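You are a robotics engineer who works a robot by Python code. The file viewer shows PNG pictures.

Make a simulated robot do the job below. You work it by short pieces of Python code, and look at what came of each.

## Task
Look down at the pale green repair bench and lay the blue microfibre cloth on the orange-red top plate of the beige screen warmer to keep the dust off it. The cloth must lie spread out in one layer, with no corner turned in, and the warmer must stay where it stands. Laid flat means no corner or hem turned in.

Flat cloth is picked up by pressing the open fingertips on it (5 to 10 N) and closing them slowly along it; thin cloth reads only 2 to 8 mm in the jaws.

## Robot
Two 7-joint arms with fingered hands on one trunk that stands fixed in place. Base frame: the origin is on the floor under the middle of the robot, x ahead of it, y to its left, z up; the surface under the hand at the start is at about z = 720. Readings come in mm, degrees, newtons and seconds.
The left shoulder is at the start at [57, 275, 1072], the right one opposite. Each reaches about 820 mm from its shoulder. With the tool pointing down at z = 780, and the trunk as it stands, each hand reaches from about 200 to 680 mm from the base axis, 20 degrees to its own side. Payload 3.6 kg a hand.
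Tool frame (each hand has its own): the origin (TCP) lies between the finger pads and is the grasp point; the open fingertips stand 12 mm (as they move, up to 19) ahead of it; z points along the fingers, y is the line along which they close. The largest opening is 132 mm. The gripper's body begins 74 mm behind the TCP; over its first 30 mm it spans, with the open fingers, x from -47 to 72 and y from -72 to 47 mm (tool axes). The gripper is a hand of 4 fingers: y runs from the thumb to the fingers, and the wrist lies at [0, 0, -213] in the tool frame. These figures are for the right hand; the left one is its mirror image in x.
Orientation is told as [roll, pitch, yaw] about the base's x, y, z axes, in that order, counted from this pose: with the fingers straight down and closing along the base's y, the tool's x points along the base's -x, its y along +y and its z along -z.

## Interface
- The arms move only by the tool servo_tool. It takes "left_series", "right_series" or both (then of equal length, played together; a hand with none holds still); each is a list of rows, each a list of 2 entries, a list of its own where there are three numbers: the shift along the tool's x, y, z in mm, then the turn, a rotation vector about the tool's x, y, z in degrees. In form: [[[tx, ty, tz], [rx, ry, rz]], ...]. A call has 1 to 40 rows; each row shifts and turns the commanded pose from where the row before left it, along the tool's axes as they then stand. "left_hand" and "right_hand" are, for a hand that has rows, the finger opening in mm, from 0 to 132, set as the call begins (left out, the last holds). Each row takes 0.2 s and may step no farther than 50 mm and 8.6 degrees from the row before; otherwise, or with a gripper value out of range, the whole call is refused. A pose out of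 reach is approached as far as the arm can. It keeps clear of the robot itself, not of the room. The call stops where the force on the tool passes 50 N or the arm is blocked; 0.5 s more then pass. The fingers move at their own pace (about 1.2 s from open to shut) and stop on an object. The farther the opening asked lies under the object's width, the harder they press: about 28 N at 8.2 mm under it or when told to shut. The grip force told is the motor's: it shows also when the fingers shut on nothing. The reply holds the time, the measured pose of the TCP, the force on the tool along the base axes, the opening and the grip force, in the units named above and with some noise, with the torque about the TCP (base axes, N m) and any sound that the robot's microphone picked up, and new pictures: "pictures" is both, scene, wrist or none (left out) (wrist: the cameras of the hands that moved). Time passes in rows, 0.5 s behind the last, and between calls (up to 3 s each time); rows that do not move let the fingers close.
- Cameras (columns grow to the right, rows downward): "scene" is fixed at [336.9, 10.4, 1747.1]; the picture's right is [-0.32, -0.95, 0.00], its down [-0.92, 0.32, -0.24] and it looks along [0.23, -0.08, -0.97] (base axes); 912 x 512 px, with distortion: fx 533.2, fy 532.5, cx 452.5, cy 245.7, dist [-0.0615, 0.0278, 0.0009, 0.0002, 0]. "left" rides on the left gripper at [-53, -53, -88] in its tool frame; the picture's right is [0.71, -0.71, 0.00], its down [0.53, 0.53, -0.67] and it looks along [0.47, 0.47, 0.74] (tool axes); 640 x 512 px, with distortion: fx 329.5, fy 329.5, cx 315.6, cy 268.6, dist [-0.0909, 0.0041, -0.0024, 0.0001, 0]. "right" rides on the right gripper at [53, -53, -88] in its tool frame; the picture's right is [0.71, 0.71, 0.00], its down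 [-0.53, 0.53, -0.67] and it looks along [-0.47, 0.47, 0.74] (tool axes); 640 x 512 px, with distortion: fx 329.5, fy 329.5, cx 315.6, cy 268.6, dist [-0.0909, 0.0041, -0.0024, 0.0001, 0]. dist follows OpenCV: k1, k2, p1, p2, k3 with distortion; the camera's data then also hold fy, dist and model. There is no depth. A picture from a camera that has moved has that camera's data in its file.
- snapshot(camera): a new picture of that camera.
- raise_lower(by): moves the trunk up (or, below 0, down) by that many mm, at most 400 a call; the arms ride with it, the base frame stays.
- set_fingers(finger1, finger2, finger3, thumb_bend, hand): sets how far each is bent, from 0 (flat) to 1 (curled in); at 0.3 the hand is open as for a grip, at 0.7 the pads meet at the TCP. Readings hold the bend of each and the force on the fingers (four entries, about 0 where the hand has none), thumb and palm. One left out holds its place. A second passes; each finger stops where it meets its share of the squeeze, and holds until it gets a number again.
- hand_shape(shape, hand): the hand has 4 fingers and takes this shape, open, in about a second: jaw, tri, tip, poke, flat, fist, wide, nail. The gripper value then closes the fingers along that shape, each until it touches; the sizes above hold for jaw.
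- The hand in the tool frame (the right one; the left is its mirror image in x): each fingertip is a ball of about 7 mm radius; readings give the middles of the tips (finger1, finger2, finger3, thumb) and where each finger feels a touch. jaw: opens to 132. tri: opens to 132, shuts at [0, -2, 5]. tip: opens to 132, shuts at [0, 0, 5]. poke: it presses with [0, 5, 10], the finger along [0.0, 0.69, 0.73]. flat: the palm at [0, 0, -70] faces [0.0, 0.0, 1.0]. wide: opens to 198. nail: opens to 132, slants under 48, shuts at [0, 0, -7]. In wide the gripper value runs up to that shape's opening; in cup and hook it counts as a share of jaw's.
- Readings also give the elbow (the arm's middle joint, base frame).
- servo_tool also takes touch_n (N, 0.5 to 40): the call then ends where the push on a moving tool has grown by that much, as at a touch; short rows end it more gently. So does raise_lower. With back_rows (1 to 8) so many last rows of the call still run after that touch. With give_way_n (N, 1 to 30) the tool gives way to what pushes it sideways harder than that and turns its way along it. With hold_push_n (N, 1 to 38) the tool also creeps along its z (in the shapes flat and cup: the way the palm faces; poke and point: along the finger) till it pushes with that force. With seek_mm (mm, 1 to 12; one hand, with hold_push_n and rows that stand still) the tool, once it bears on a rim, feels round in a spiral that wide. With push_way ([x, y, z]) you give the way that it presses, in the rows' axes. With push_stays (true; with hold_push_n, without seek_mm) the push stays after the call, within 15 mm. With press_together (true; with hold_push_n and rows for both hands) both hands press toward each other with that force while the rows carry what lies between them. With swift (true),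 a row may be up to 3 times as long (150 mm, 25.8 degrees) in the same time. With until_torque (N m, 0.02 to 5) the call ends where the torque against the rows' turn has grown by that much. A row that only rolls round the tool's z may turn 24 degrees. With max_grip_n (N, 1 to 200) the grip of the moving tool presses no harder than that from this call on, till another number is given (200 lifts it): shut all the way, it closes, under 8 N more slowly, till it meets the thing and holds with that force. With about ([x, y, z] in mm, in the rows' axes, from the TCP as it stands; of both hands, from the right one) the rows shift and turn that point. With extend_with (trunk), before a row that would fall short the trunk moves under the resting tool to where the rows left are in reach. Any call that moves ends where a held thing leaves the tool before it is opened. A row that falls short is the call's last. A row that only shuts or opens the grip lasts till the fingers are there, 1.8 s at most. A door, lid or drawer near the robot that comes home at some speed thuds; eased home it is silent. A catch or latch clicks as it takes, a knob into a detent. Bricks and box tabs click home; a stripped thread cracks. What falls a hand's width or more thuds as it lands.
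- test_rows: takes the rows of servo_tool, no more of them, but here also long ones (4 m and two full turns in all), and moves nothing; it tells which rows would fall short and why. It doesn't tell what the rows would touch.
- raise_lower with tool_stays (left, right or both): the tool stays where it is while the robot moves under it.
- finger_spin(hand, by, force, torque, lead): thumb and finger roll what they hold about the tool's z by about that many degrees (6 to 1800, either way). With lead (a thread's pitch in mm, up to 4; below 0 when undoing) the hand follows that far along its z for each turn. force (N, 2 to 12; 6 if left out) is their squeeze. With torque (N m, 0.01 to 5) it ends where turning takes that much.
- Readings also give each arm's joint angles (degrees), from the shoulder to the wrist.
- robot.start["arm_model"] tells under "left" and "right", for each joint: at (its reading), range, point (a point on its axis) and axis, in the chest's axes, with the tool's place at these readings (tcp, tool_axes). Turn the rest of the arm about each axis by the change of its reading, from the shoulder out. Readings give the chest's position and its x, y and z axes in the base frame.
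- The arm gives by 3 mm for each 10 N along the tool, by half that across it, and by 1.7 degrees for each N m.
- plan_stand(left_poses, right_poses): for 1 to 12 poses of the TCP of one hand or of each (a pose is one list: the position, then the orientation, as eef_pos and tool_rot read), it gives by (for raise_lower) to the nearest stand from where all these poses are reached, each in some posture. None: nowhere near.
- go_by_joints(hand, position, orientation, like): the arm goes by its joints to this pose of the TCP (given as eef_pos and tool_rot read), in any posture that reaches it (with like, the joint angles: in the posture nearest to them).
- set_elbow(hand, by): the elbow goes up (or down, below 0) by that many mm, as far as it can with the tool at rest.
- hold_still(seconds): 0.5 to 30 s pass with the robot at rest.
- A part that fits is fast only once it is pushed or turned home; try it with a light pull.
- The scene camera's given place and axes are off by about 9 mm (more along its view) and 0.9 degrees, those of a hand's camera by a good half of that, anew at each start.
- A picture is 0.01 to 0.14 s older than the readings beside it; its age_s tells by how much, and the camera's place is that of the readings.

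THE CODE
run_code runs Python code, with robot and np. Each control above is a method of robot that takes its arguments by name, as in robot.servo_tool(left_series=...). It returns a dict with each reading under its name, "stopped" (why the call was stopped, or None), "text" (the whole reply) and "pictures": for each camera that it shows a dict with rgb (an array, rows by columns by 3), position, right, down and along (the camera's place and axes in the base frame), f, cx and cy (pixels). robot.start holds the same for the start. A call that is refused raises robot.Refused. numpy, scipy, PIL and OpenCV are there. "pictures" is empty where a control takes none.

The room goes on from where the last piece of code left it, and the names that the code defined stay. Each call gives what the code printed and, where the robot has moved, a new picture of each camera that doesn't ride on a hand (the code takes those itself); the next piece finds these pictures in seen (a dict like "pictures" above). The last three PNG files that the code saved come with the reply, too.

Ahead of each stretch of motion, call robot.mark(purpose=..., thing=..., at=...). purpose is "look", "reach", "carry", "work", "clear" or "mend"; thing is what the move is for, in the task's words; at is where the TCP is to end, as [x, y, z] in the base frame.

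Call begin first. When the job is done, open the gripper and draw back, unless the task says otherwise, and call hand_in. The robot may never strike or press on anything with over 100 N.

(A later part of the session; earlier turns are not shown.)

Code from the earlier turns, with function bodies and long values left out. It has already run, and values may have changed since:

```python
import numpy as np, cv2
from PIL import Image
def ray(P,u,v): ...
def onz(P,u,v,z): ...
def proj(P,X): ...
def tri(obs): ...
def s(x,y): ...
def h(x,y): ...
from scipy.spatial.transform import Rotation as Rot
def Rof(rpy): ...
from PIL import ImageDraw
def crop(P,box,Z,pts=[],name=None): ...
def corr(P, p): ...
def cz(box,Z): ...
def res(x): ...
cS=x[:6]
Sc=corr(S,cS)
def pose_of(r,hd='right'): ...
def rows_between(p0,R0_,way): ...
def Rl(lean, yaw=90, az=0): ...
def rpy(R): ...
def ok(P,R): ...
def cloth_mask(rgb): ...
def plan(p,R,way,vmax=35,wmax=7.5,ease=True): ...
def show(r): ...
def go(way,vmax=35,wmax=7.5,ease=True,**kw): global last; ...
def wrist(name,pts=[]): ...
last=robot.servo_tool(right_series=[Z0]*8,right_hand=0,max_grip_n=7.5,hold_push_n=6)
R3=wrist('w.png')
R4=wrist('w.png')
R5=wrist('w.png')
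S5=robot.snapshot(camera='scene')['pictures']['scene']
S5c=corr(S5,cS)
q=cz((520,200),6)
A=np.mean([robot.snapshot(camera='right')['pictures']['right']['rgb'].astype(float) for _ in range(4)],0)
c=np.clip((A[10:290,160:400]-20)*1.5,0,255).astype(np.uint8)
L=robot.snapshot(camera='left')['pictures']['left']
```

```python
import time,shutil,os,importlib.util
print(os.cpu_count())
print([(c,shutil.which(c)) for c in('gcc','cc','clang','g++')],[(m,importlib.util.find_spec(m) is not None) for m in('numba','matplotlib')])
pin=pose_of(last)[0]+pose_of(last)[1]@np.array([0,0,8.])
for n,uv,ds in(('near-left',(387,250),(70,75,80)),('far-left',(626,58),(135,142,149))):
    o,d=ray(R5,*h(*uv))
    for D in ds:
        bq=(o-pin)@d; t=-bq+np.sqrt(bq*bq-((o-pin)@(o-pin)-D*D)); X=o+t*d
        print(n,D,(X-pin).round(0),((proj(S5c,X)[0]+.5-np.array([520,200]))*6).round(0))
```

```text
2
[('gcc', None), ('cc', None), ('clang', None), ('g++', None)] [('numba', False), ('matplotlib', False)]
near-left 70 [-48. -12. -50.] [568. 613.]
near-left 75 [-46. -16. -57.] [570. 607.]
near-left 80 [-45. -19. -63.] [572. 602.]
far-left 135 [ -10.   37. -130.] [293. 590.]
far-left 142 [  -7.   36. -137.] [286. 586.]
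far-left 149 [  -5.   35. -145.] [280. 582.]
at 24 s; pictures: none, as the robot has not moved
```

```python
src=r'''
import numpy as np, scipy.sparse as sp
from scipy.spatial.transform import Rotation as Rot, Slerp
R_home=np.diag([-1.,1,-1])
def Rl(lean,yaw=-90,az=0):
    ax=np.array([np.sin(np.radians(az)),-np.cos(np.radians(az)),0])
    return Rot.from_rotvec(ax*np.radians(lean)).as_matrix()@Rot.from_euler('z',yaw,degrees=True).as_matrix()@R_home
class Cloth:
    def __init__(s,N,Lb,mu,diag=0,L=147.,ks=1.5e6):
        s.N=N; s.Lb=np.array(Lb,float); s.B=B=len(s.Lb); s.mu=np.ones(B)*mu; s.h=h=L/(N-1); s.ks=ks
        I=np.arange(N*N).reshape(N,N); s.I=I
        s.rest=np.array([[i*h,j*h-L/2,0] for i in range(N) for j in range(N)])
        T=[]
        for i in range(N-1):
            for j in range(N-1):
                a,b,c,d=I[i,j],I[i+1,j],I[i+1,j+1],I[i,j+1]
                if diag==0 or (diag==2 and (i+j)%2): T+=[(a,b,c),(a,c,d)]
                else: T+=[(a,b,d),(b,c,d)]
        s.T=np.array(T); ed={}
        for t in T:
            for k in range(3): ed.setdefault(tuple(sorted((t[k],t[(k+1)%3]))),[]).append(t[(k+2)%3])
        E=np.array(list(ed)); s.E=E; ne=len(E); nv=N*N
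        s.D=sp.csr_matrix((np.r_[np.ones(ne),-np.ones(ne)],(np.r_[np.arange(ne),np.arange(ne)],np.r_[E[:,0],E[:,1]])),(ne,nv)); s.Dt=s.D.T.tocsr()
        s.l0=np.linalg.norm(s.D@s.rest,axis=1)[:,None]
        K=np.zeros((nv,nv)); x=s.rest
        cot=lambda u,v:u@v/np.linalg.norm(np.cross(u,v))
        for (a,b),o in ed.items():
            if len(o)<2: continue
            c,d=o; e0=x[b]-x[a]
            c01,c02,c03,c04=cot(e0,x[c]-x[a]),cot(e0,x[d]-x[a]),cot(-e0,x[c]-x[b]),cot(-e0,x[d]-x[b])
            k=np.array([c03+c04,c01+c02,-c01-c03,-c02-c04]); ix=[a,b,c,d]
            K[np.ix_(ix,ix)]+=np.outer(k,k)/(h*h)
        s.K=K/(h*h)*9810; s.Dk=s.Lb**3
        s.S=sp.vstack([sp.identity(nv),abs(s.D)*.5]).tocsr(); s.St=s.S.T.tocsr()
        s.X=np.zeros((nv,3,B)); s.V=np.zeros((nv,3,B)); s.ft=np.zeros((nv+ne,3,B))
    def copy_from(s,X): s.X[:]=X; s.V[:]=0; s.ft[:]=0
    def run(s,T,pins=None,balls=None,box=False,dt=3e-4,damp=4.):
        B=s.B; m=lambda A,X:(A@X.reshape(len(X),-1)).reshape(-1,3,B); n=int(T/dt); X,V=s.X,s.V
        lo=np.array([643.,-103,600])[None,:,None]; hi=np.array([760.,101,793])[None,:,None]; kc=3e5
        for it in range(n):
            t=it*dt
            e=m(s.D,X); ev=m(s.D,V); l=np.sqrt((e*e).sum(1)); u=e/l[:,None]
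            f=s.ks*(l-s.l0)+120*(ev*u).sum(1)
            F=-m(s.Dt,u*f[:,None])-m(s.K,X+.002*V)*s.Dk-damp*V; F[:,2]-=9810
            P=m(s.S,X); PV=m(s.S,V)
            pen=721.-P[:,2]; nrm=np.zeros_like(P); nrm[:,2]=1
            if box:
                dv=P-np.clip(P,lo,hi); dd=np.sqrt((dv*dv).sum(1))+1e-9; pb=3-dd; k=pb>pen
                pen=np.where(k,pb,pen); nrm=np.where(k[:,None],dv/dd[:,None],nrm)
            fn=np.maximum(kc*pen-150*(PV*nrm).sum(1),0)*(pen>0)
            vt=PV-nrm*(PV*nrm).sum(1)[:,None]
            ft=s.ft-kc*dt*vt; ft-=nrm*(ft*nrm).sum(1)[:,None]
            a=np.sqrt((ft*ft).sum(1))+1e-9; ft*=np.minimum(1,s.mu*fn/a)[:,None]; s.ft=ft
            ft=ft-40*vt; a=np.sqrt((ft*ft).sum(1))+1e-9; ft=ft*np.minimum(1,s.mu*fn/a)[:,None]
            C=nrm*fn[:,None]+ft
            if it%8==0:
                pn=pins(t) if pins else None; bl=balls(t) if balls else []
            for c,r in bl:
                dv=P-c; dd=np.sqrt((dv*dv).sum(1))+1e-9; C+=dv*(np.maximum(r-dd,0)*1e5/dd)[:,None]
            F+=m(s.St,C)
            if pn is not None:
                ix,tg,kp=pn; F[ix]+=kp*(tg-X[ix])-100*V[ix]
            V+=dt*F; X+=dt*V
def traj(ts,Ps,Rs):
    ts=np.array(ts,float);Ps=np.array(Ps,float); sl=Slerp(ts,Rot.from_matrix(np.array(Rs)))
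    tt=np.arange(0,ts[-1]+.002,.002).clip(0,ts[-1]); PP=np.stack([np.interp(tt,ts,Ps[:,k]) for k in range(3)],1); RR=sl(tt).as_matrix()
    return PP,RR
def at(tr,t):
    i=min(int(t/.002),len(tr[0])-1); return tr[0][i],tr[1][i]
'''
open('csim.py','w').write(src)
import importlib,sys; sys.path.insert(0,os.getcwd()); import csim; importlib.reload(csim)
def pick(N,Lb,mu,diag,ia=1,gap=9):
    C=csim.Cloth(N,Lb,mu,diag); h_=C.h; Rz=Rot.from_euler('z',-2,degrees=True).as_matrix()
    C.X[:]=(C.rest@Rz.T+[321,-300,721])[:,:,None]
    ix=C.I[[ia-1,ia,ia+1],N//2]; H=np.sqrt(h_**2-gap**2)
    x0=C.X[ix,:,0].copy(); Rp=Rl(0,-92); pp=np.array([346.7,-299.5,735.4])
    xa=x0[1,0]+(3 if ia==1 else -3)
    def pins(t):
        a=min(t/.5,1); g=h_+(gap-h_)*a; cx=x0[1,0]+(xa-x0[1,0])*a
        tg=np.array([[cx-g,x0[0,1],721],[cx,x0[1,1],721+np.sqrt(max(h_**2-g*g,0))],[cx+g,x0[2,1],721]])
        return ix,tg[:,:,None],1.5e6
    C.run(.9,pins); out=[C.X.copy()]
    C.loc=(pins(9)[1][:,:,0]-pp)@Rp; C.ix=ix
    def follow(tr): 
        def f(t):
            p,R=csim.at(tr,t); return ix,(p+C.loc@R.T)[:,:,None],1.5e6
        return f
    C.run(1.3,follow(csim.traj([0,1],[pp,[350.1,-299.2,771.7]],[Rp,Rp]))); out.append(C.X.copy())
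    C.run(3,follow(csim.traj([0,.9,2.1],[[350.1,-299.2,771.7],[375,-299,840],[439.9,-273.8,923.9]],[Rp,Rl(3,-92),Rl(15,-91)]))); out.append(C.X.copy())
    return C,out
def overlay(P,X,C,size=(480,384)):
    im=Image.fromarray(P['rgb']).copy(); d=ImageDraw.Draw(im); uv=proj(P,X)
    for i in range(C.N):
        for line in (C.I[i,:],C.I[:,i]):
            d.line([tuple(p) for p in uv[line]],fill=(255,0,0) if i in(0,C.N-1) else (255,255,0),width=2 if i in(0,C.N-1) else 1)
    return im.crop((100,0,580,384)).resize(size)
def sheet(rows,name):
    w,h_=rows[0][0].size; im=Image.new('RGB',(w*len(rows[0]),h_*len(rows)),'white')
    for i,r in enumerate(rows):
        for j,a in enumerate(r): im.paste(a,(j*w,i*h_))
    im.save(name)
t0=time.time(); Lb=[8,12,16,22,30]
C,out=pick(9,Lb,.6,0); print(time.time()-t0)
sheet([[overlay(P,X[:,:,b],C,(360,288)) for b in range(len(Lb))] for P,X in zip((R3,R4,R5),out)],'a.png')
```

```text
23.94709849357605
at 24 s; pictures: a.png
```

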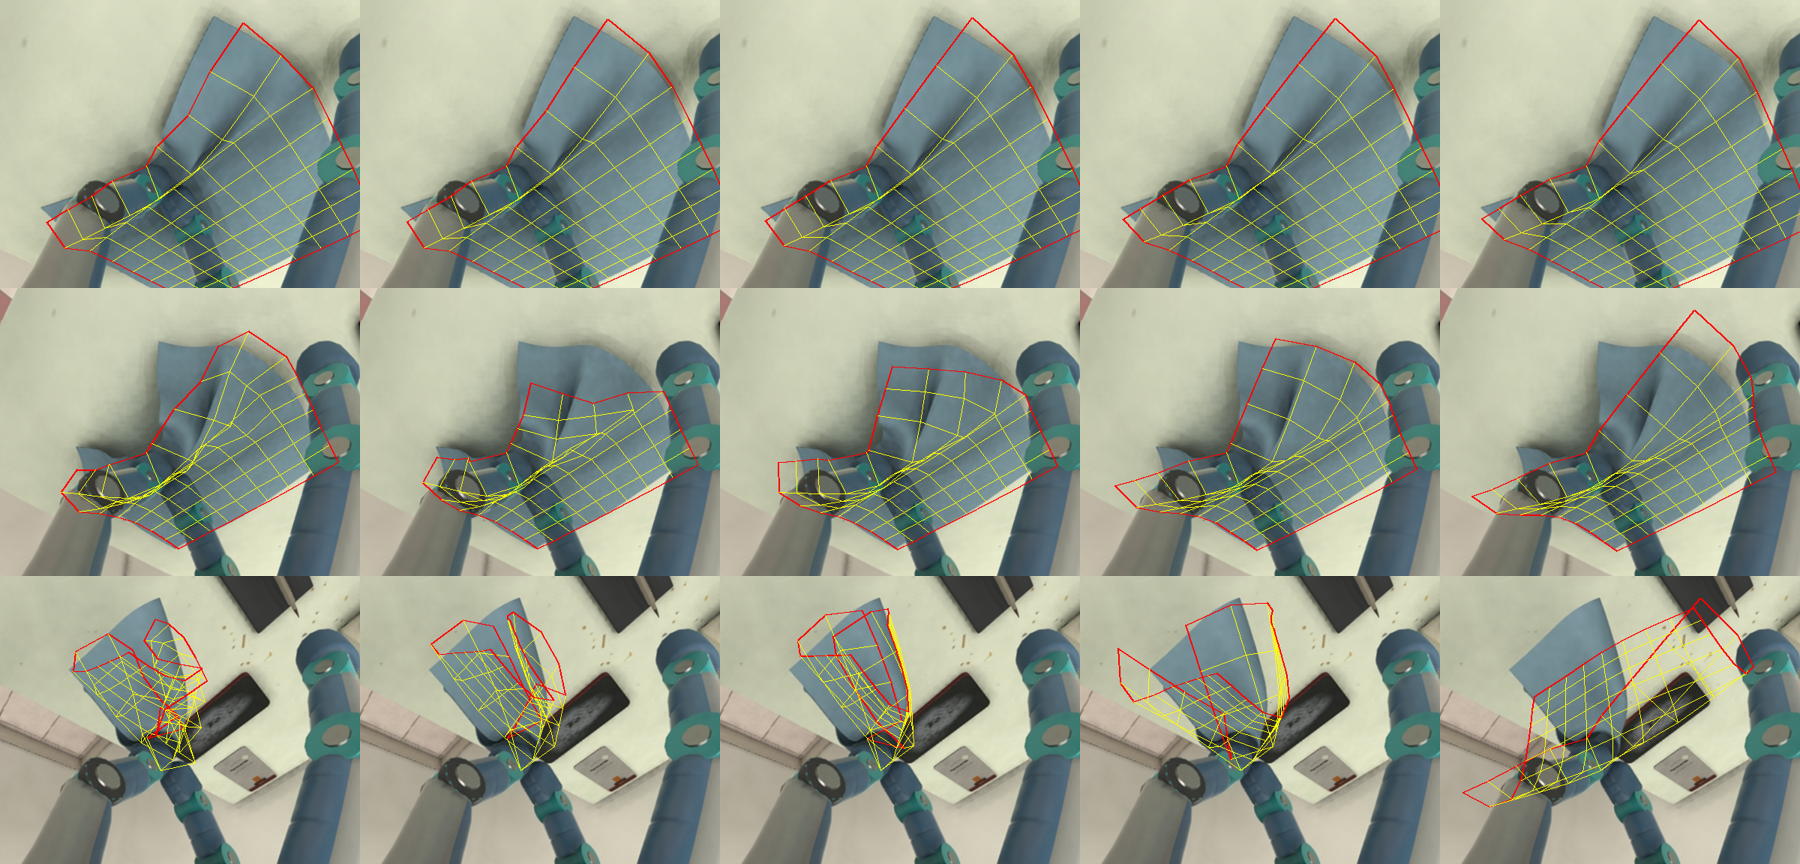

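```python
def pick(N,Lb,mu,diag,ia,g0,g1,k=1):
    C=csim.Cloth(N,Lb,mu,diag); h_=C.h; Rz=Rot.from_euler('z',-2,degrees=True).as_matrix(); B=C.B
    g0=np.ones(B)*g0; g1=np.ones(B)*g1
    C.X[:]=(C.rest@Rz.T+[321,-300,721])[:,:,None]
    ix=C.I[[ia-1,ia,ia+1],N//2]
    x0=C.X[ix,:,0].copy(); Rp=Rl(0,-92); pp=np.array([346.7,-299.5,735.4])
    xa=x0[2,0]-13-g1
    def pins(t):
        a=min(t/.5,1); ga=h_+(g0-h_)*a; gb=h_+(g1-h_)*a; cx=x0[1,0]+(xa-x0[1,0])*a
        tg=np.zeros((3,3,B)); tg[:,1]=x0[:,1,None]; tg[0,0]=cx-ga; tg[1,0]=cx; tg[2,0]=cx+gb
        tg[2,2]=721; tg[1,2]=721+np.sqrt(np.maximum(h_**2-gb*gb,0)); tg[0,2]=np.maximum(tg[1,2]-np.sqrt(np.maximum(h_**2-ga*ga,0)),721)
        return ix,tg,1.5e6
    C.run(.8,pins); out=[C.X.copy()]
    C.loc=np.einsum('ji,njb->nib',Rp,pins(9)[1]-pp[None,:,None]); C.ix=ix
    C.run(1.3,follow(C,csim.traj([0,1],[pp,[350.1,-299.2,771.7]],[Rp,Rp]))); out.append(C.X.copy())
    C.run(3,follow(C,csim.traj([0,.9,2.1],[[350.1,-299.2,771.7],[375,-299,840],[439.9,-273.8,923.9]],[Rp,Rl(3,-92),Rl(15,-91)]))); out.append(C.X.copy())
    return C,out
def follow(C,tr):
    def f(t):
        p,R=csim.at(tr,t); return C.ix,p[None,:,None]+np.einsum('ij,njb->nib',R,C.loc),1.5e6
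    return f
t0=time.time(); Lb=[16,19,22,25,28]
C,out=pick(9,Lb,.6,0,1,2,2); print(time.time()-t0)
sheet([[overlay(P,X[:,:,b],C,(360,288)) for b in range(len(Lb))] for P,X in zip((R3,R4,R5),out)],'a.png')
C2,out2=pick(9,Lb,.6,1,1,2,2); print(time.time()-t0)
sheet([[overlay(P,X[:,:,b],C2,(360,288)) for b in range(len(Lb))] for P,X in zip((R3,R4,R5),out2)],'b.png')
```

```text
23.61277961730957
47.75422978401184
at 24 s; pictures: a.png, b.png
```

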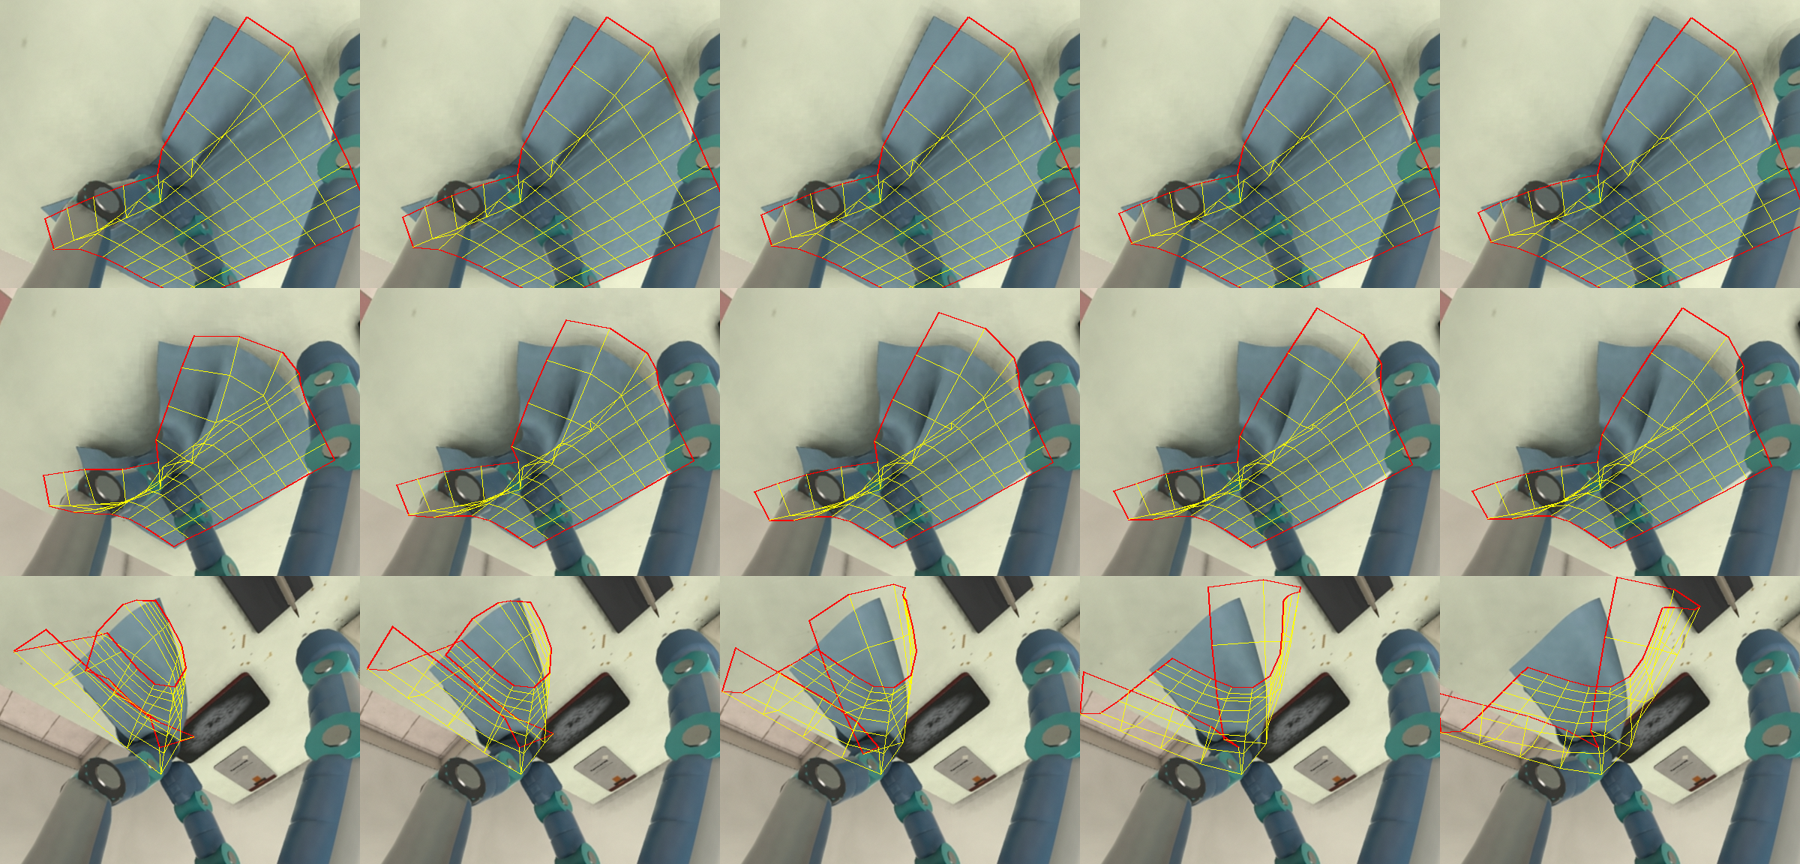

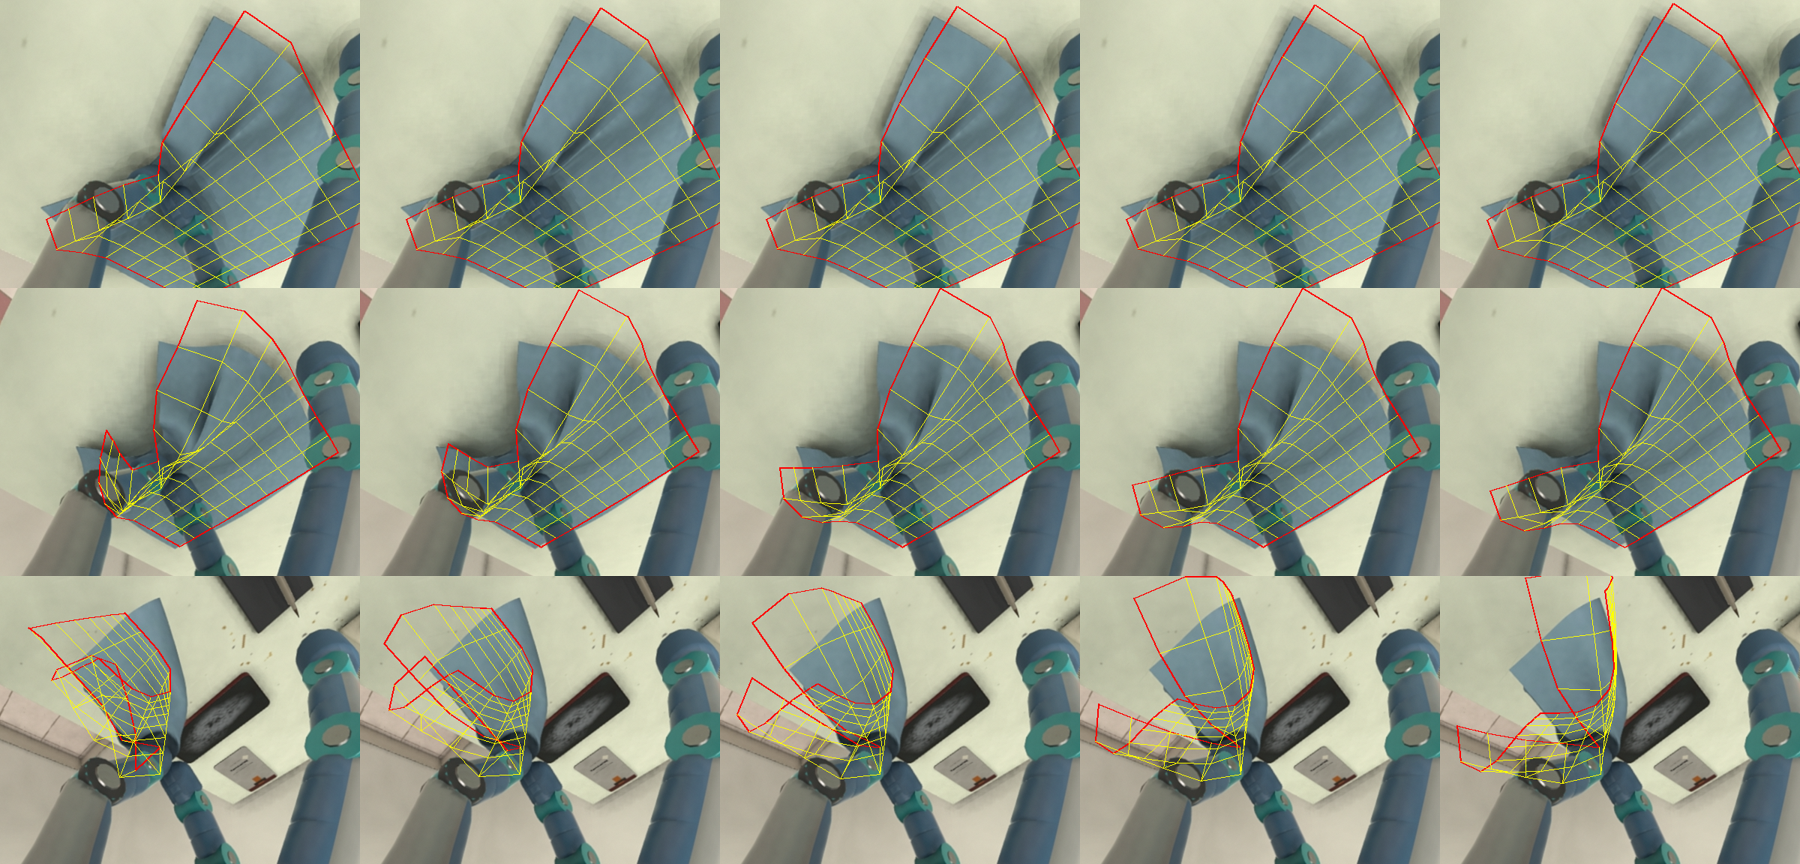

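```python
Lb=[14,17,20,23]*3; mus=[.5]*4+[.9]*8; g=[6]*4+[6]*4+[2]*4
t0=time.time()
C,out=pick(9,Lb,np.array(mus),1,1,np.array(g),np.array(g)); XH=C.X.copy(); print(time.time()-t0)
sheet([[overlay(R5,XH[:,:,4*r+b],C,(360,288)) for b in range(4)] for r in range(3)],'a.png')
pH=np.array([439.9,-273.8,923.9]); RH=Rl(15,-91)
def handballs(tr,op=None):
    def f(t):
        p,R=csim.at(tr,t); o=0 if op is None else op(t)/2
        L=[(0,17+o*.8,-6),(0,-17-o*.8,-6),(0,30+o*.6,-20),(0,-30-o*.6,-20),(75,0,4.5),(-75,0,4.5)]
        return [((p+R@np.array(l))[None,:,None],9.) for l in L]
    return f
def topview(X,C,sz=230,side=False):
    im=Image.new('RGB',(sz,sz),(220,225,210)); d=ImageDraw.Draw(im); k=sz/250
    f=(lambda P:((-(P[1])+125)*k,(825-P[0])*k)) if not side else (lambda P:((P[0]-575)*k,(960-P[2])*k))
    if side: d.rectangle([f((641,0,795)),f((762,0,720))],fill=(220,80,50))
    else: d.rectangle([f((757,97,0)),f((646,-99,0))],fill=(220,80,50))
    Tt=C.T; n=np.cross(X[Tt[:,1]]-X[Tt[:,0]],X[Tt[:,2]]-X[Tt[:,0]]); n/=np.linalg.norm(n,axis=1)[:,None]
    cz_=X[Tt].mean(1)
    for i in np.argsort(-cz_[:,1] if side else cz_[:,2]):
        v=n[i,2] if not side else -n[i,1]; a=.45+.55*abs(v); col=(90,140,220) if v>0 else (240,220,60)
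        d.polygon([f(X[j]) for j in Tt[i]],fill=tuple(int(c*a) for c in col),outline=(40,40,40))
    return im
def lay(C,X0,keys,rel,snaps=3):
    # keys: (t,pos,R); starts above the plate with the hanging cloth moved there
    ts=[k[0] for k in keys]; tr=csim.traj(ts,[k[1] for k in keys],[k[2] for k in keys])
    C.copy_from(X0); fo=follow(C,tr); hb=handballs(tr); res=[]; T=ts[-1]+.4
    for i in range(snaps):
        o=i*T/snaps; C.run(T/snaps,lambda t:fo(t+o),lambda t:hb(t+o),box=True); res.append(C.X.copy())
    Xh=C.X.copy()
    if rel:
        tr2=csim.traj([0,.4,1.2],[keys[-1][1],keys[-1][1],np.array(keys[-1][1])+rel],[keys[-1][2]]*3)
        C.run(1.6,None,handballs(tr2,lambda t:min(t*100,30)),box=True); res.append(C.X.copy())
    return res
def moved(C,X,p1,R1,T=1.6):
    Xs=X+(np.array(p1)-pH)[None,:,None]; C.copy_from(Xs)
    tr=csim.traj([0,T-.6],[p1,p1],[RH,R1]); C.run(T,follow(C,tr),handballs(tr),box=True); return C.X.copy()
XT=moved(C,XH,[760,0,955],Rl(55,-90))
keysT=[(0,[760,0,955],Rl(55,-90)),(.8,[755,0,900],Rl(52,-90)),(1.6,[705,0,860],Rl(36,-90)),(2.4,[660,0,828],Rl(22,-90)),(3,[640,0,812],Rl(16,-90))]
resT=lay(C,XT,keysT,[-30,0,40]); print(time.time()-t0)
sheet([[topview(X[:,:,b],C,150,True) for b in range(12)] for X in [XT]+resT[:2]]+[[topview(X[:,:,b],C,150) for b in range(12)] for X in resT],'b.png')
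```

```text
28.808971405029297
108.13912010192871
at 24 s; pictures: a.png, b.png
```

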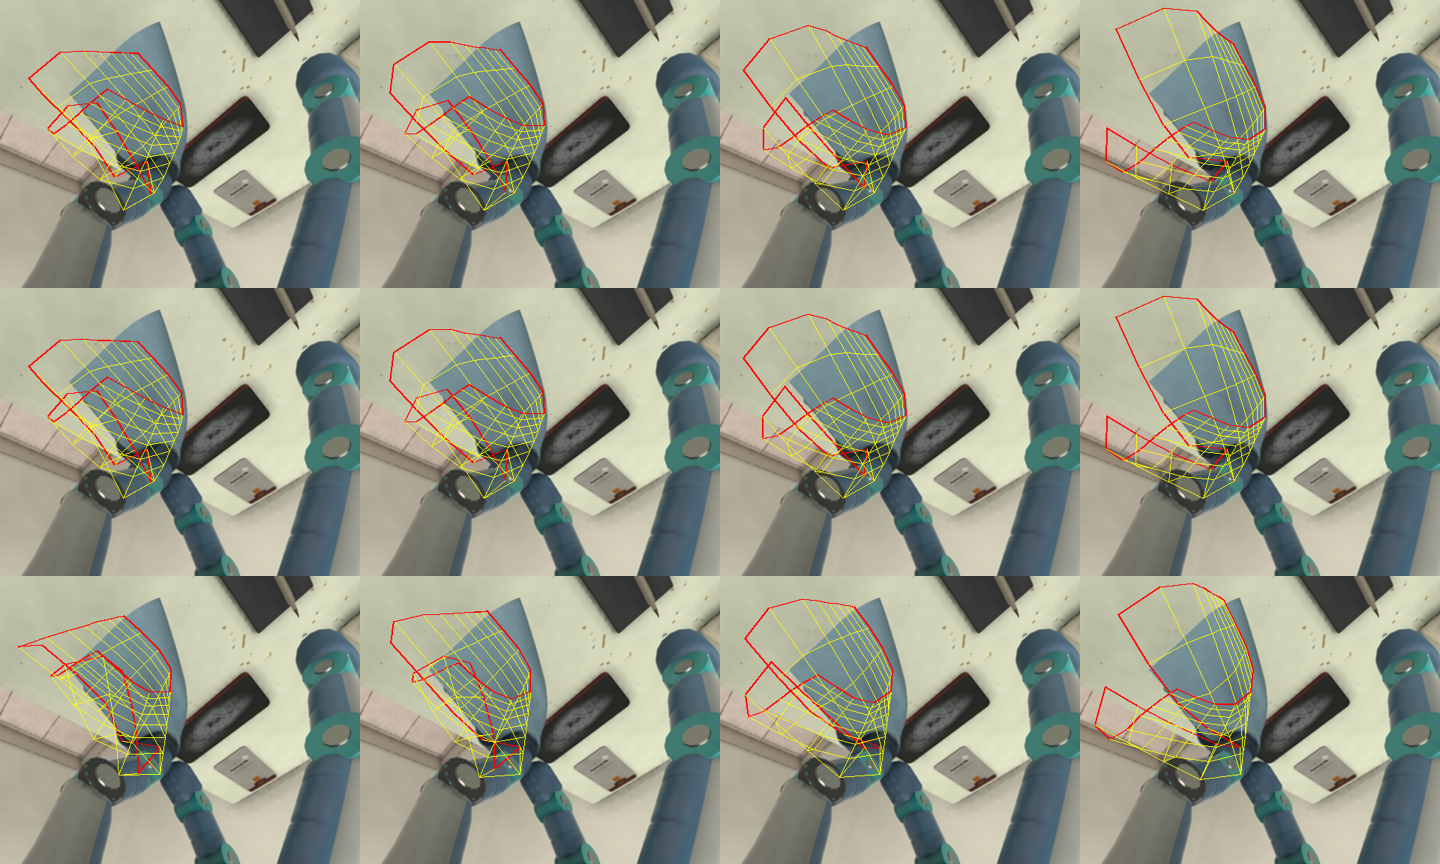

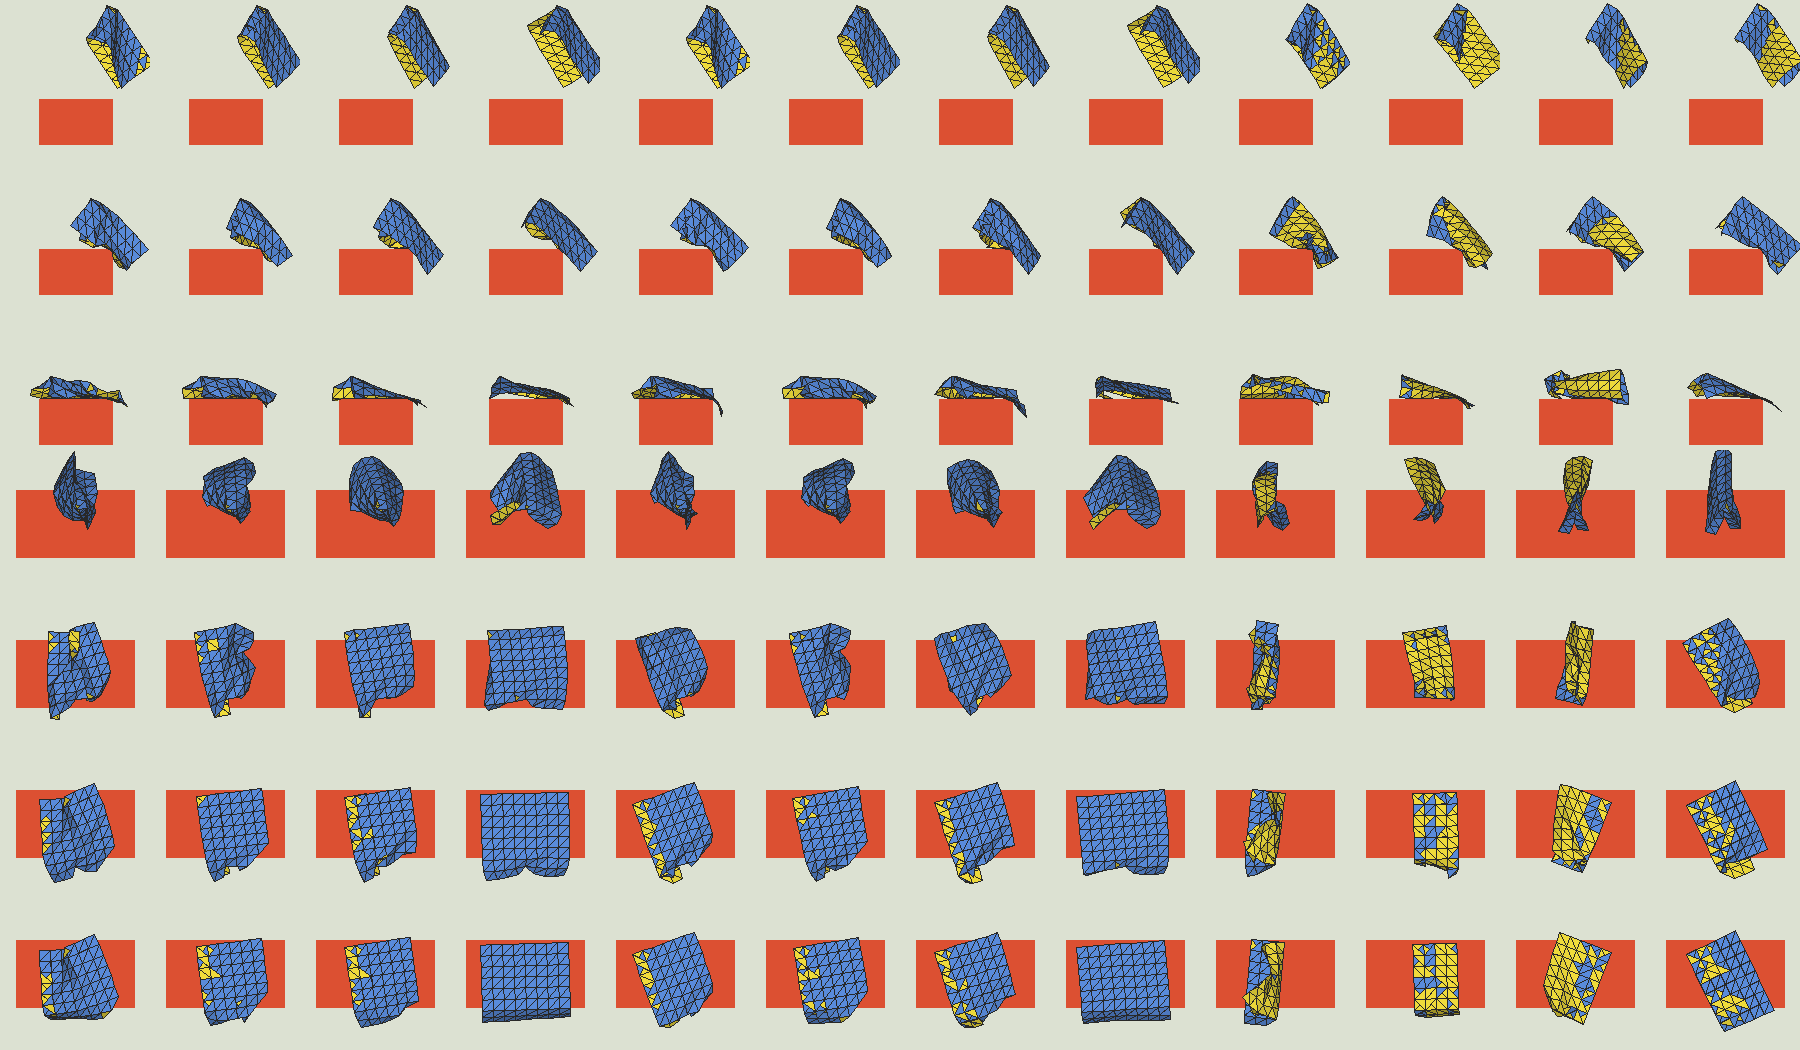

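```python
t0=time.time()
XU=moved(C,XH,[575,0,900],Rl(15,-90),1.0)
keysU=[(0,[575,0,900],Rl(15,-90)),(.8,[635,0,865],Rl(22,-90)),(1.6,[690,0,845],Rl(36,-90)),(2.6,[750,0,832],Rl(52,-90))]
resU=lay(C,XU,keysU,[0,0,60]); print(time.time()-t0)
sheet([[topview(X[:,:,b],C,150,True) for b in range(12)] for X in resU[:3]]+[[topview(X[:,:,b],C,150) for b in range(12)] for X in resU],'b.png')
```

```text
64.25363492965698
at 24 s; pictures: b.png
```

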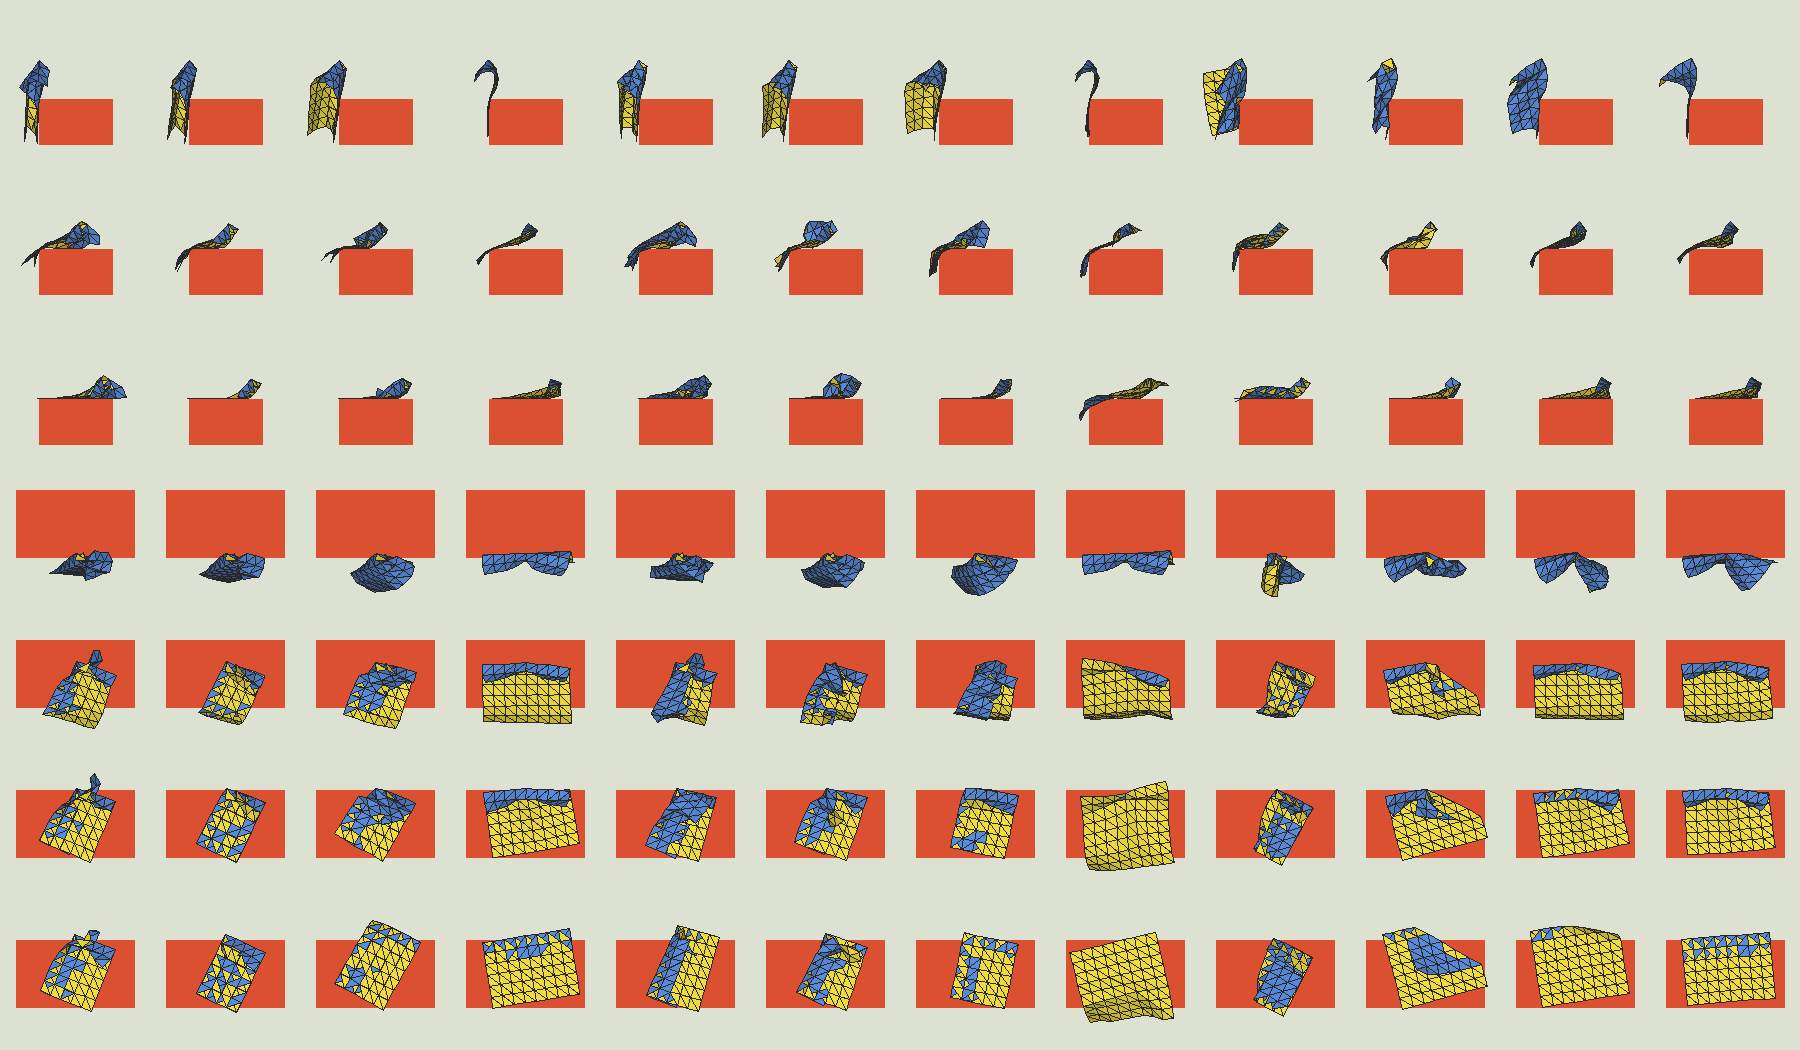

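```python
import itertools,pickle
def pick2(N,Lb,mu,diag,Hh,xa,kd=1.,ia=1,dy=0.):
    C=csim.Cloth(N,Lb,mu,diag); h_=C.h; Rz=Rot.from_euler('z',-2,degrees=True).as_matrix(); B=C.B
    Hh=np.ones(B)*Hh; xa=np.ones(B)*xa
    C.X[:]=(C.rest@Rz.T+[321,-300,721])[:,:,None]
    n=int(round(46.5/h_-.2))+1; ix=C.I[:n,N//2]
    ks=np.ones((len(C.E),B))*1.5e6; ks[C.l0[:,0]>h_*1.2]*=kd; C.ks0=ks.copy(); ks[np.isin(C.E,ix).all(1)]=0; C.ks=ks
    x0=C.X[ix].copy(); Rp=Rl(0,-92); pp=np.array([346.7,-299.5,735.4])
    x1=x0.copy(); x1[-1,0]-=13; x1[0,0]=xa
    for i in range(1,n-1):
        a=i/(n-1); x1[i,0]=x1[0,0]*(1-a)+x1[-1,0]*a+2; x1[i,2]=721+Hh
    def pins(t):
        a=min(t/.5,1); tg=x0+(x1-x0)*a; tg[:,2]=721+(x1[:,2]-721)*a**.5
        return ix,tg,1.5e6
    C.run(.8,pins); out=[C.X.copy()]
    C.loc=np.einsum('ji,njb->nib',Rp,x1-pp[None,:,None]); C.ix=ix
    C.run(1.2,follow(C,csim.traj([0,.9],[pp,[350.1,-299.2,771.7]],[Rp,Rp]))); out.append(C.X.copy())
    C.run(2.6,follow(C,csim.traj([0,.8,1.8],[[350.1,-299.2,771.7],[375,-299,840],[439.9,-273.8,923.9]],[Rp,Rl(3,-92),Rl(15,-91)]))); out.append(C.X.copy())
    return C,out
obs=[(R3,dict(NL=(770,44),NR=(310,553),FR=(697,808))),(R4,dict(NL=(624,143),NR=(405,424),FR=(668,694))),(R5,dict(NL=(387,250),FL=(626,58)))]
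poly=np.array([(626,58),(575,82),(530,112),(387,250),(425,298),(428,307),(510,405),(520,445),(552,468),(600,440),(650,460),(662,485),(680,460),(697,350),(693,270),(660,160)])/2
M5=np.zeros((512,640),np.uint8); cv2.fillPoly(M5,[poly.astype(np.int32)],1)
def score(C,out,b):
    cn=dict(NL=C.I[0,-1],NR=C.I[0,0],FL=C.I[-1,-1],FR=C.I[-1,0]); e=[]
    for (P,o),X in zip(obs,out):
        e.append(np.mean([np.linalg.norm(proj(P,X[cn[k],:,b])[0]-h(*v)) for k,v in o.items()]))
    M=np.zeros((512,640),np.uint8); uv=proj(R5,out[2][:,:,b]).astype(np.int32)
    for t in C.T: cv2.fillConvexPoly(M,uv[t],1)
    M[245:]=0
    return e+[(M&M5).sum()/(M|M5).sum()]
fits=[]
def batch(N,diag,par):
    par=np.array(par,float); C,out=pick2(N,par[:,0],.7,diag,par[:,1],par[:,2],par[:,3])
    for b in range(len(par)):
        e=score(C,out,b); fits.append((e[0]+e[1]+e[2]*.7+100*(1-e[3]),N,diag,par[b],np.round(e,2),C,out,b))
par=list(itertools.product((13,16,19,22),(4,12),(335,340),(1,.02)))
t0=time.time()
for dg in(0,1,2): batch(9,dg,par)
print(time.time()-t0)
fits.sort(key=lambda f:f[0])
for f in fits[:14]: print(round(f[0],1),*f[1:5])
sheet([[overlay(P,f[6][i][:,:,f[7]],f[5],(360,288)) for f in fits[:5]] for i,P in enumerate((R3,R4,R5))],'a.png')
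```

```text
113.17400693893433
88.6 9 2 [2.2e+01 1.2e+01 3.4e+02 2.0e-02] [24.93 21.31 33.64  0.81]
93.7 9 2 [2.20e+01 1.20e+01 3.35e+02 2.00e-02] [26.75 23.69 26.41  0.75]
98.5 9 2 [1.9e+01 1.2e+01 3.4e+02 2.0e-02] [24.8  20.54 48.75  0.81]
99.7 9 2 [2.20e+01 4.00e+00 3.35e+02 2.00e-02] [24.88 28.7  35.32  0.79]
100.0 9 2 [1.90e+01 1.20e+01 3.35e+02 2.00e-02] [26.79 22.7  37.31  0.76]
103.9 9 2 [2.2e+01 4.0e+00 3.4e+02 2.0e-02] [22.79 25.07 43.08  0.74]
111.9 9 2 [ 22.   4. 340.   1.] [14.06 28.67 36.54  0.56]
114.1 9 1 [1.6e+01 4.0e+00 3.4e+02 2.0e-02] [21.3  26.37 41.91  0.63]
114.6 9 2 [1.90e+01 4.00e+00 3.35e+02 2.00e-02] [25.13 29.28 54.47  0.78]
115.3 9 0 [2.2e+01 1.2e+01 3.4e+02 2.0e-02] [25.78 31.26 29.94  0.63]
118.4 9 2 [1.60e+01 4.00e+00 3.35e+02 2.00e-02] [23.2  25.47 74.39  0.82]
119.9 9 1 [1.30e+01 4.00e+00 3.35e+02 2.00e-02] [22.79 25.86 60.27  0.71]
123.1 9 2 [ 16.   4. 340.   1.] [20.22 25.75 50.32  0.58]
124.7 9 2 [ 19.   4. 340.   1.] [20.26 26.7  42.45  0.52]
at 24 s; pictures: a.png
```

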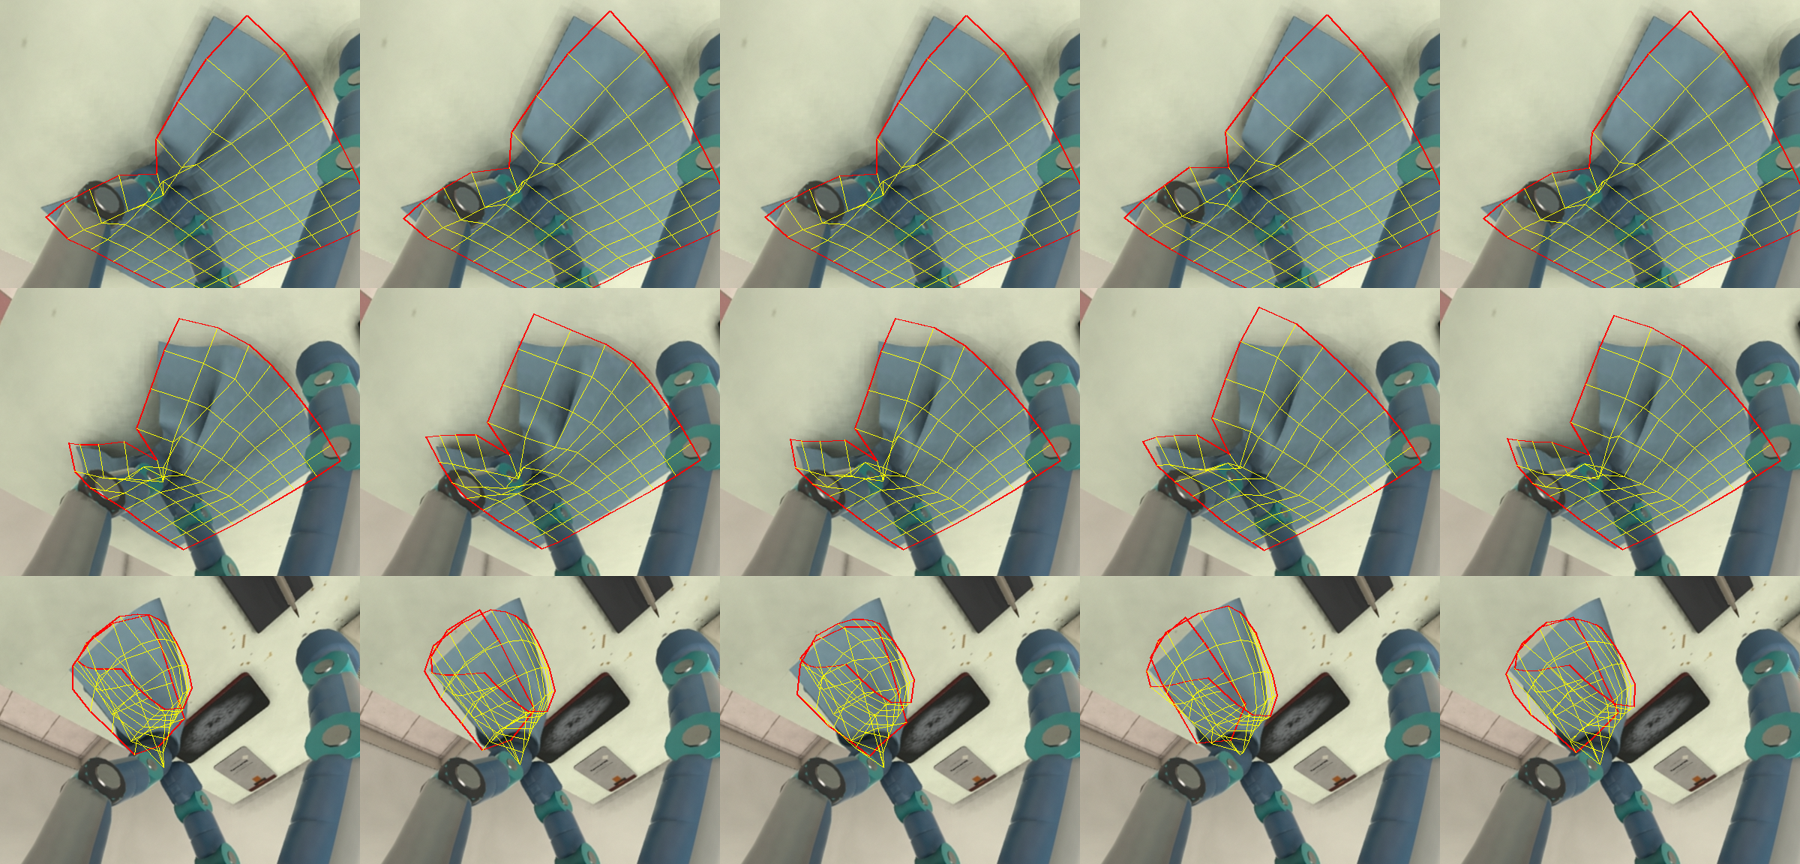

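```python
for p in((770,44),(700,190),(633,365),(637,395),(605,438),(310,553),(385,528)): print(p,onz(R3,*h(*p),721).round(0),onz(R3,*h(*p),728).round(0))
for p in((624,143),(628,360),(405,424),(500,453)): print(p,onz(R4,*h(*p),721).round(0),onz(R4,*h(*p),735).round(0))
print('scene NL at pinch',onz(Sc,*cz((540,260),7)(313,727),721).round(0),'at lift',onz(Sc,*cz((540,240),7)(402,826),721).round(0))
par=list(itertools.product((22,26,31),(4,11),(336,342),(.004,.03,.15)))
t0=time.time()
for N,dg in((9,2),(7,2),(11,2)): batch(N,dg,par)
print(time.time()-t0)
np.set_printoptions(suppress=True)
fits.sort(key=lambda f:f[0])
for f in fits[:14]: print(round(f[0],1),*f[1:5])
sheet([[overlay(P,f[6][i][:,:,f[7]],f[5],(360,288)) for f in fits[:5]] for i,P in enumerate((R3,R4,R5))],'a.png')
```

```text
(770, 44) [ 310. -240.  721.] [ 309. -241.  728.]
(700, 190) [ 317. -258.  721.] [ 315. -258.  728.]
(633, 365) [ 328. -284.  721.] [ 326. -281.  728.]
(637, 395) [ 333. -288.  721.] [ 330. -285.  728.]
(605, 438) [ 334. -298.  721.] [ 331. -294.  728.]
(310, 553) [ 308. -361.  721.] [ 307. -353.  728.]
(385, 528) [ 316. -343.  721.] [ 315. -336.  728.]
(624, 143) [ 313. -266.  721.] [ 311. -264.  735.]
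(628, 360) [ 343. -298.  721.] [ 338. -292.  735.]
(405, 424) [ 315. -346.  721.] [ 313. -336.  735.]
(500, 453) [ 337. -338.  721.] [ 333. -328.  735.]
scene NL at pinch [ 313. -235.  721.] at lift [ 315. -262.  721.]
146.95097517967224
80.8 9 2 [ 26.     4.   342.     0.03] [18.97 22.65 27.83  0.8 ]
87.8 9 2 [ 22.    11.   342.     0.03] [20.63 20.96 40.12  0.82]
88.6 9 2 [ 22.    12.   340.     0.02] [24.93 21.31 33.64  0.81]
89.4 9 2 [ 22.    11.   336.     0.03] [23.32 23.03 27.96  0.77]
91.5 9 2 [ 26.    11.   342.     0.03] [21.08 33.86 25.92  0.82]
93.7 9 2 [ 22.    12.   335.     0.02] [26.75 23.69 26.41  0.75]
97.7 9 2 [ 22.     4.   336.     0.03] [21.33 28.31 37.32  0.78]
98.5 9 2 [ 19.    12.   340.     0.02] [24.8  20.54 48.75  0.81]
99.4 9 2 [ 22.      4.    336.      0.004] [35.7  30.89 25.16  0.85]
99.7 9 2 [ 22.     4.   335.     0.02] [24.88 28.7  35.32  0.79]
100.0 9 2 [ 19.    12.   335.     0.02] [26.79 22.7  37.31  0.76]
100.6 9 2 [ 26.    11.   336.     0.03] [23.35 22.58 38.42  0.72]
100.7 9 2 [ 22.     11.    336.      0.004] [37.02 32.44 21.83  0.84]
102.0 11 2 [ 22.    11.   342.     0.15] [15.34 16.65 48.91  0.64]
at 24 s; pictures: a.png
```

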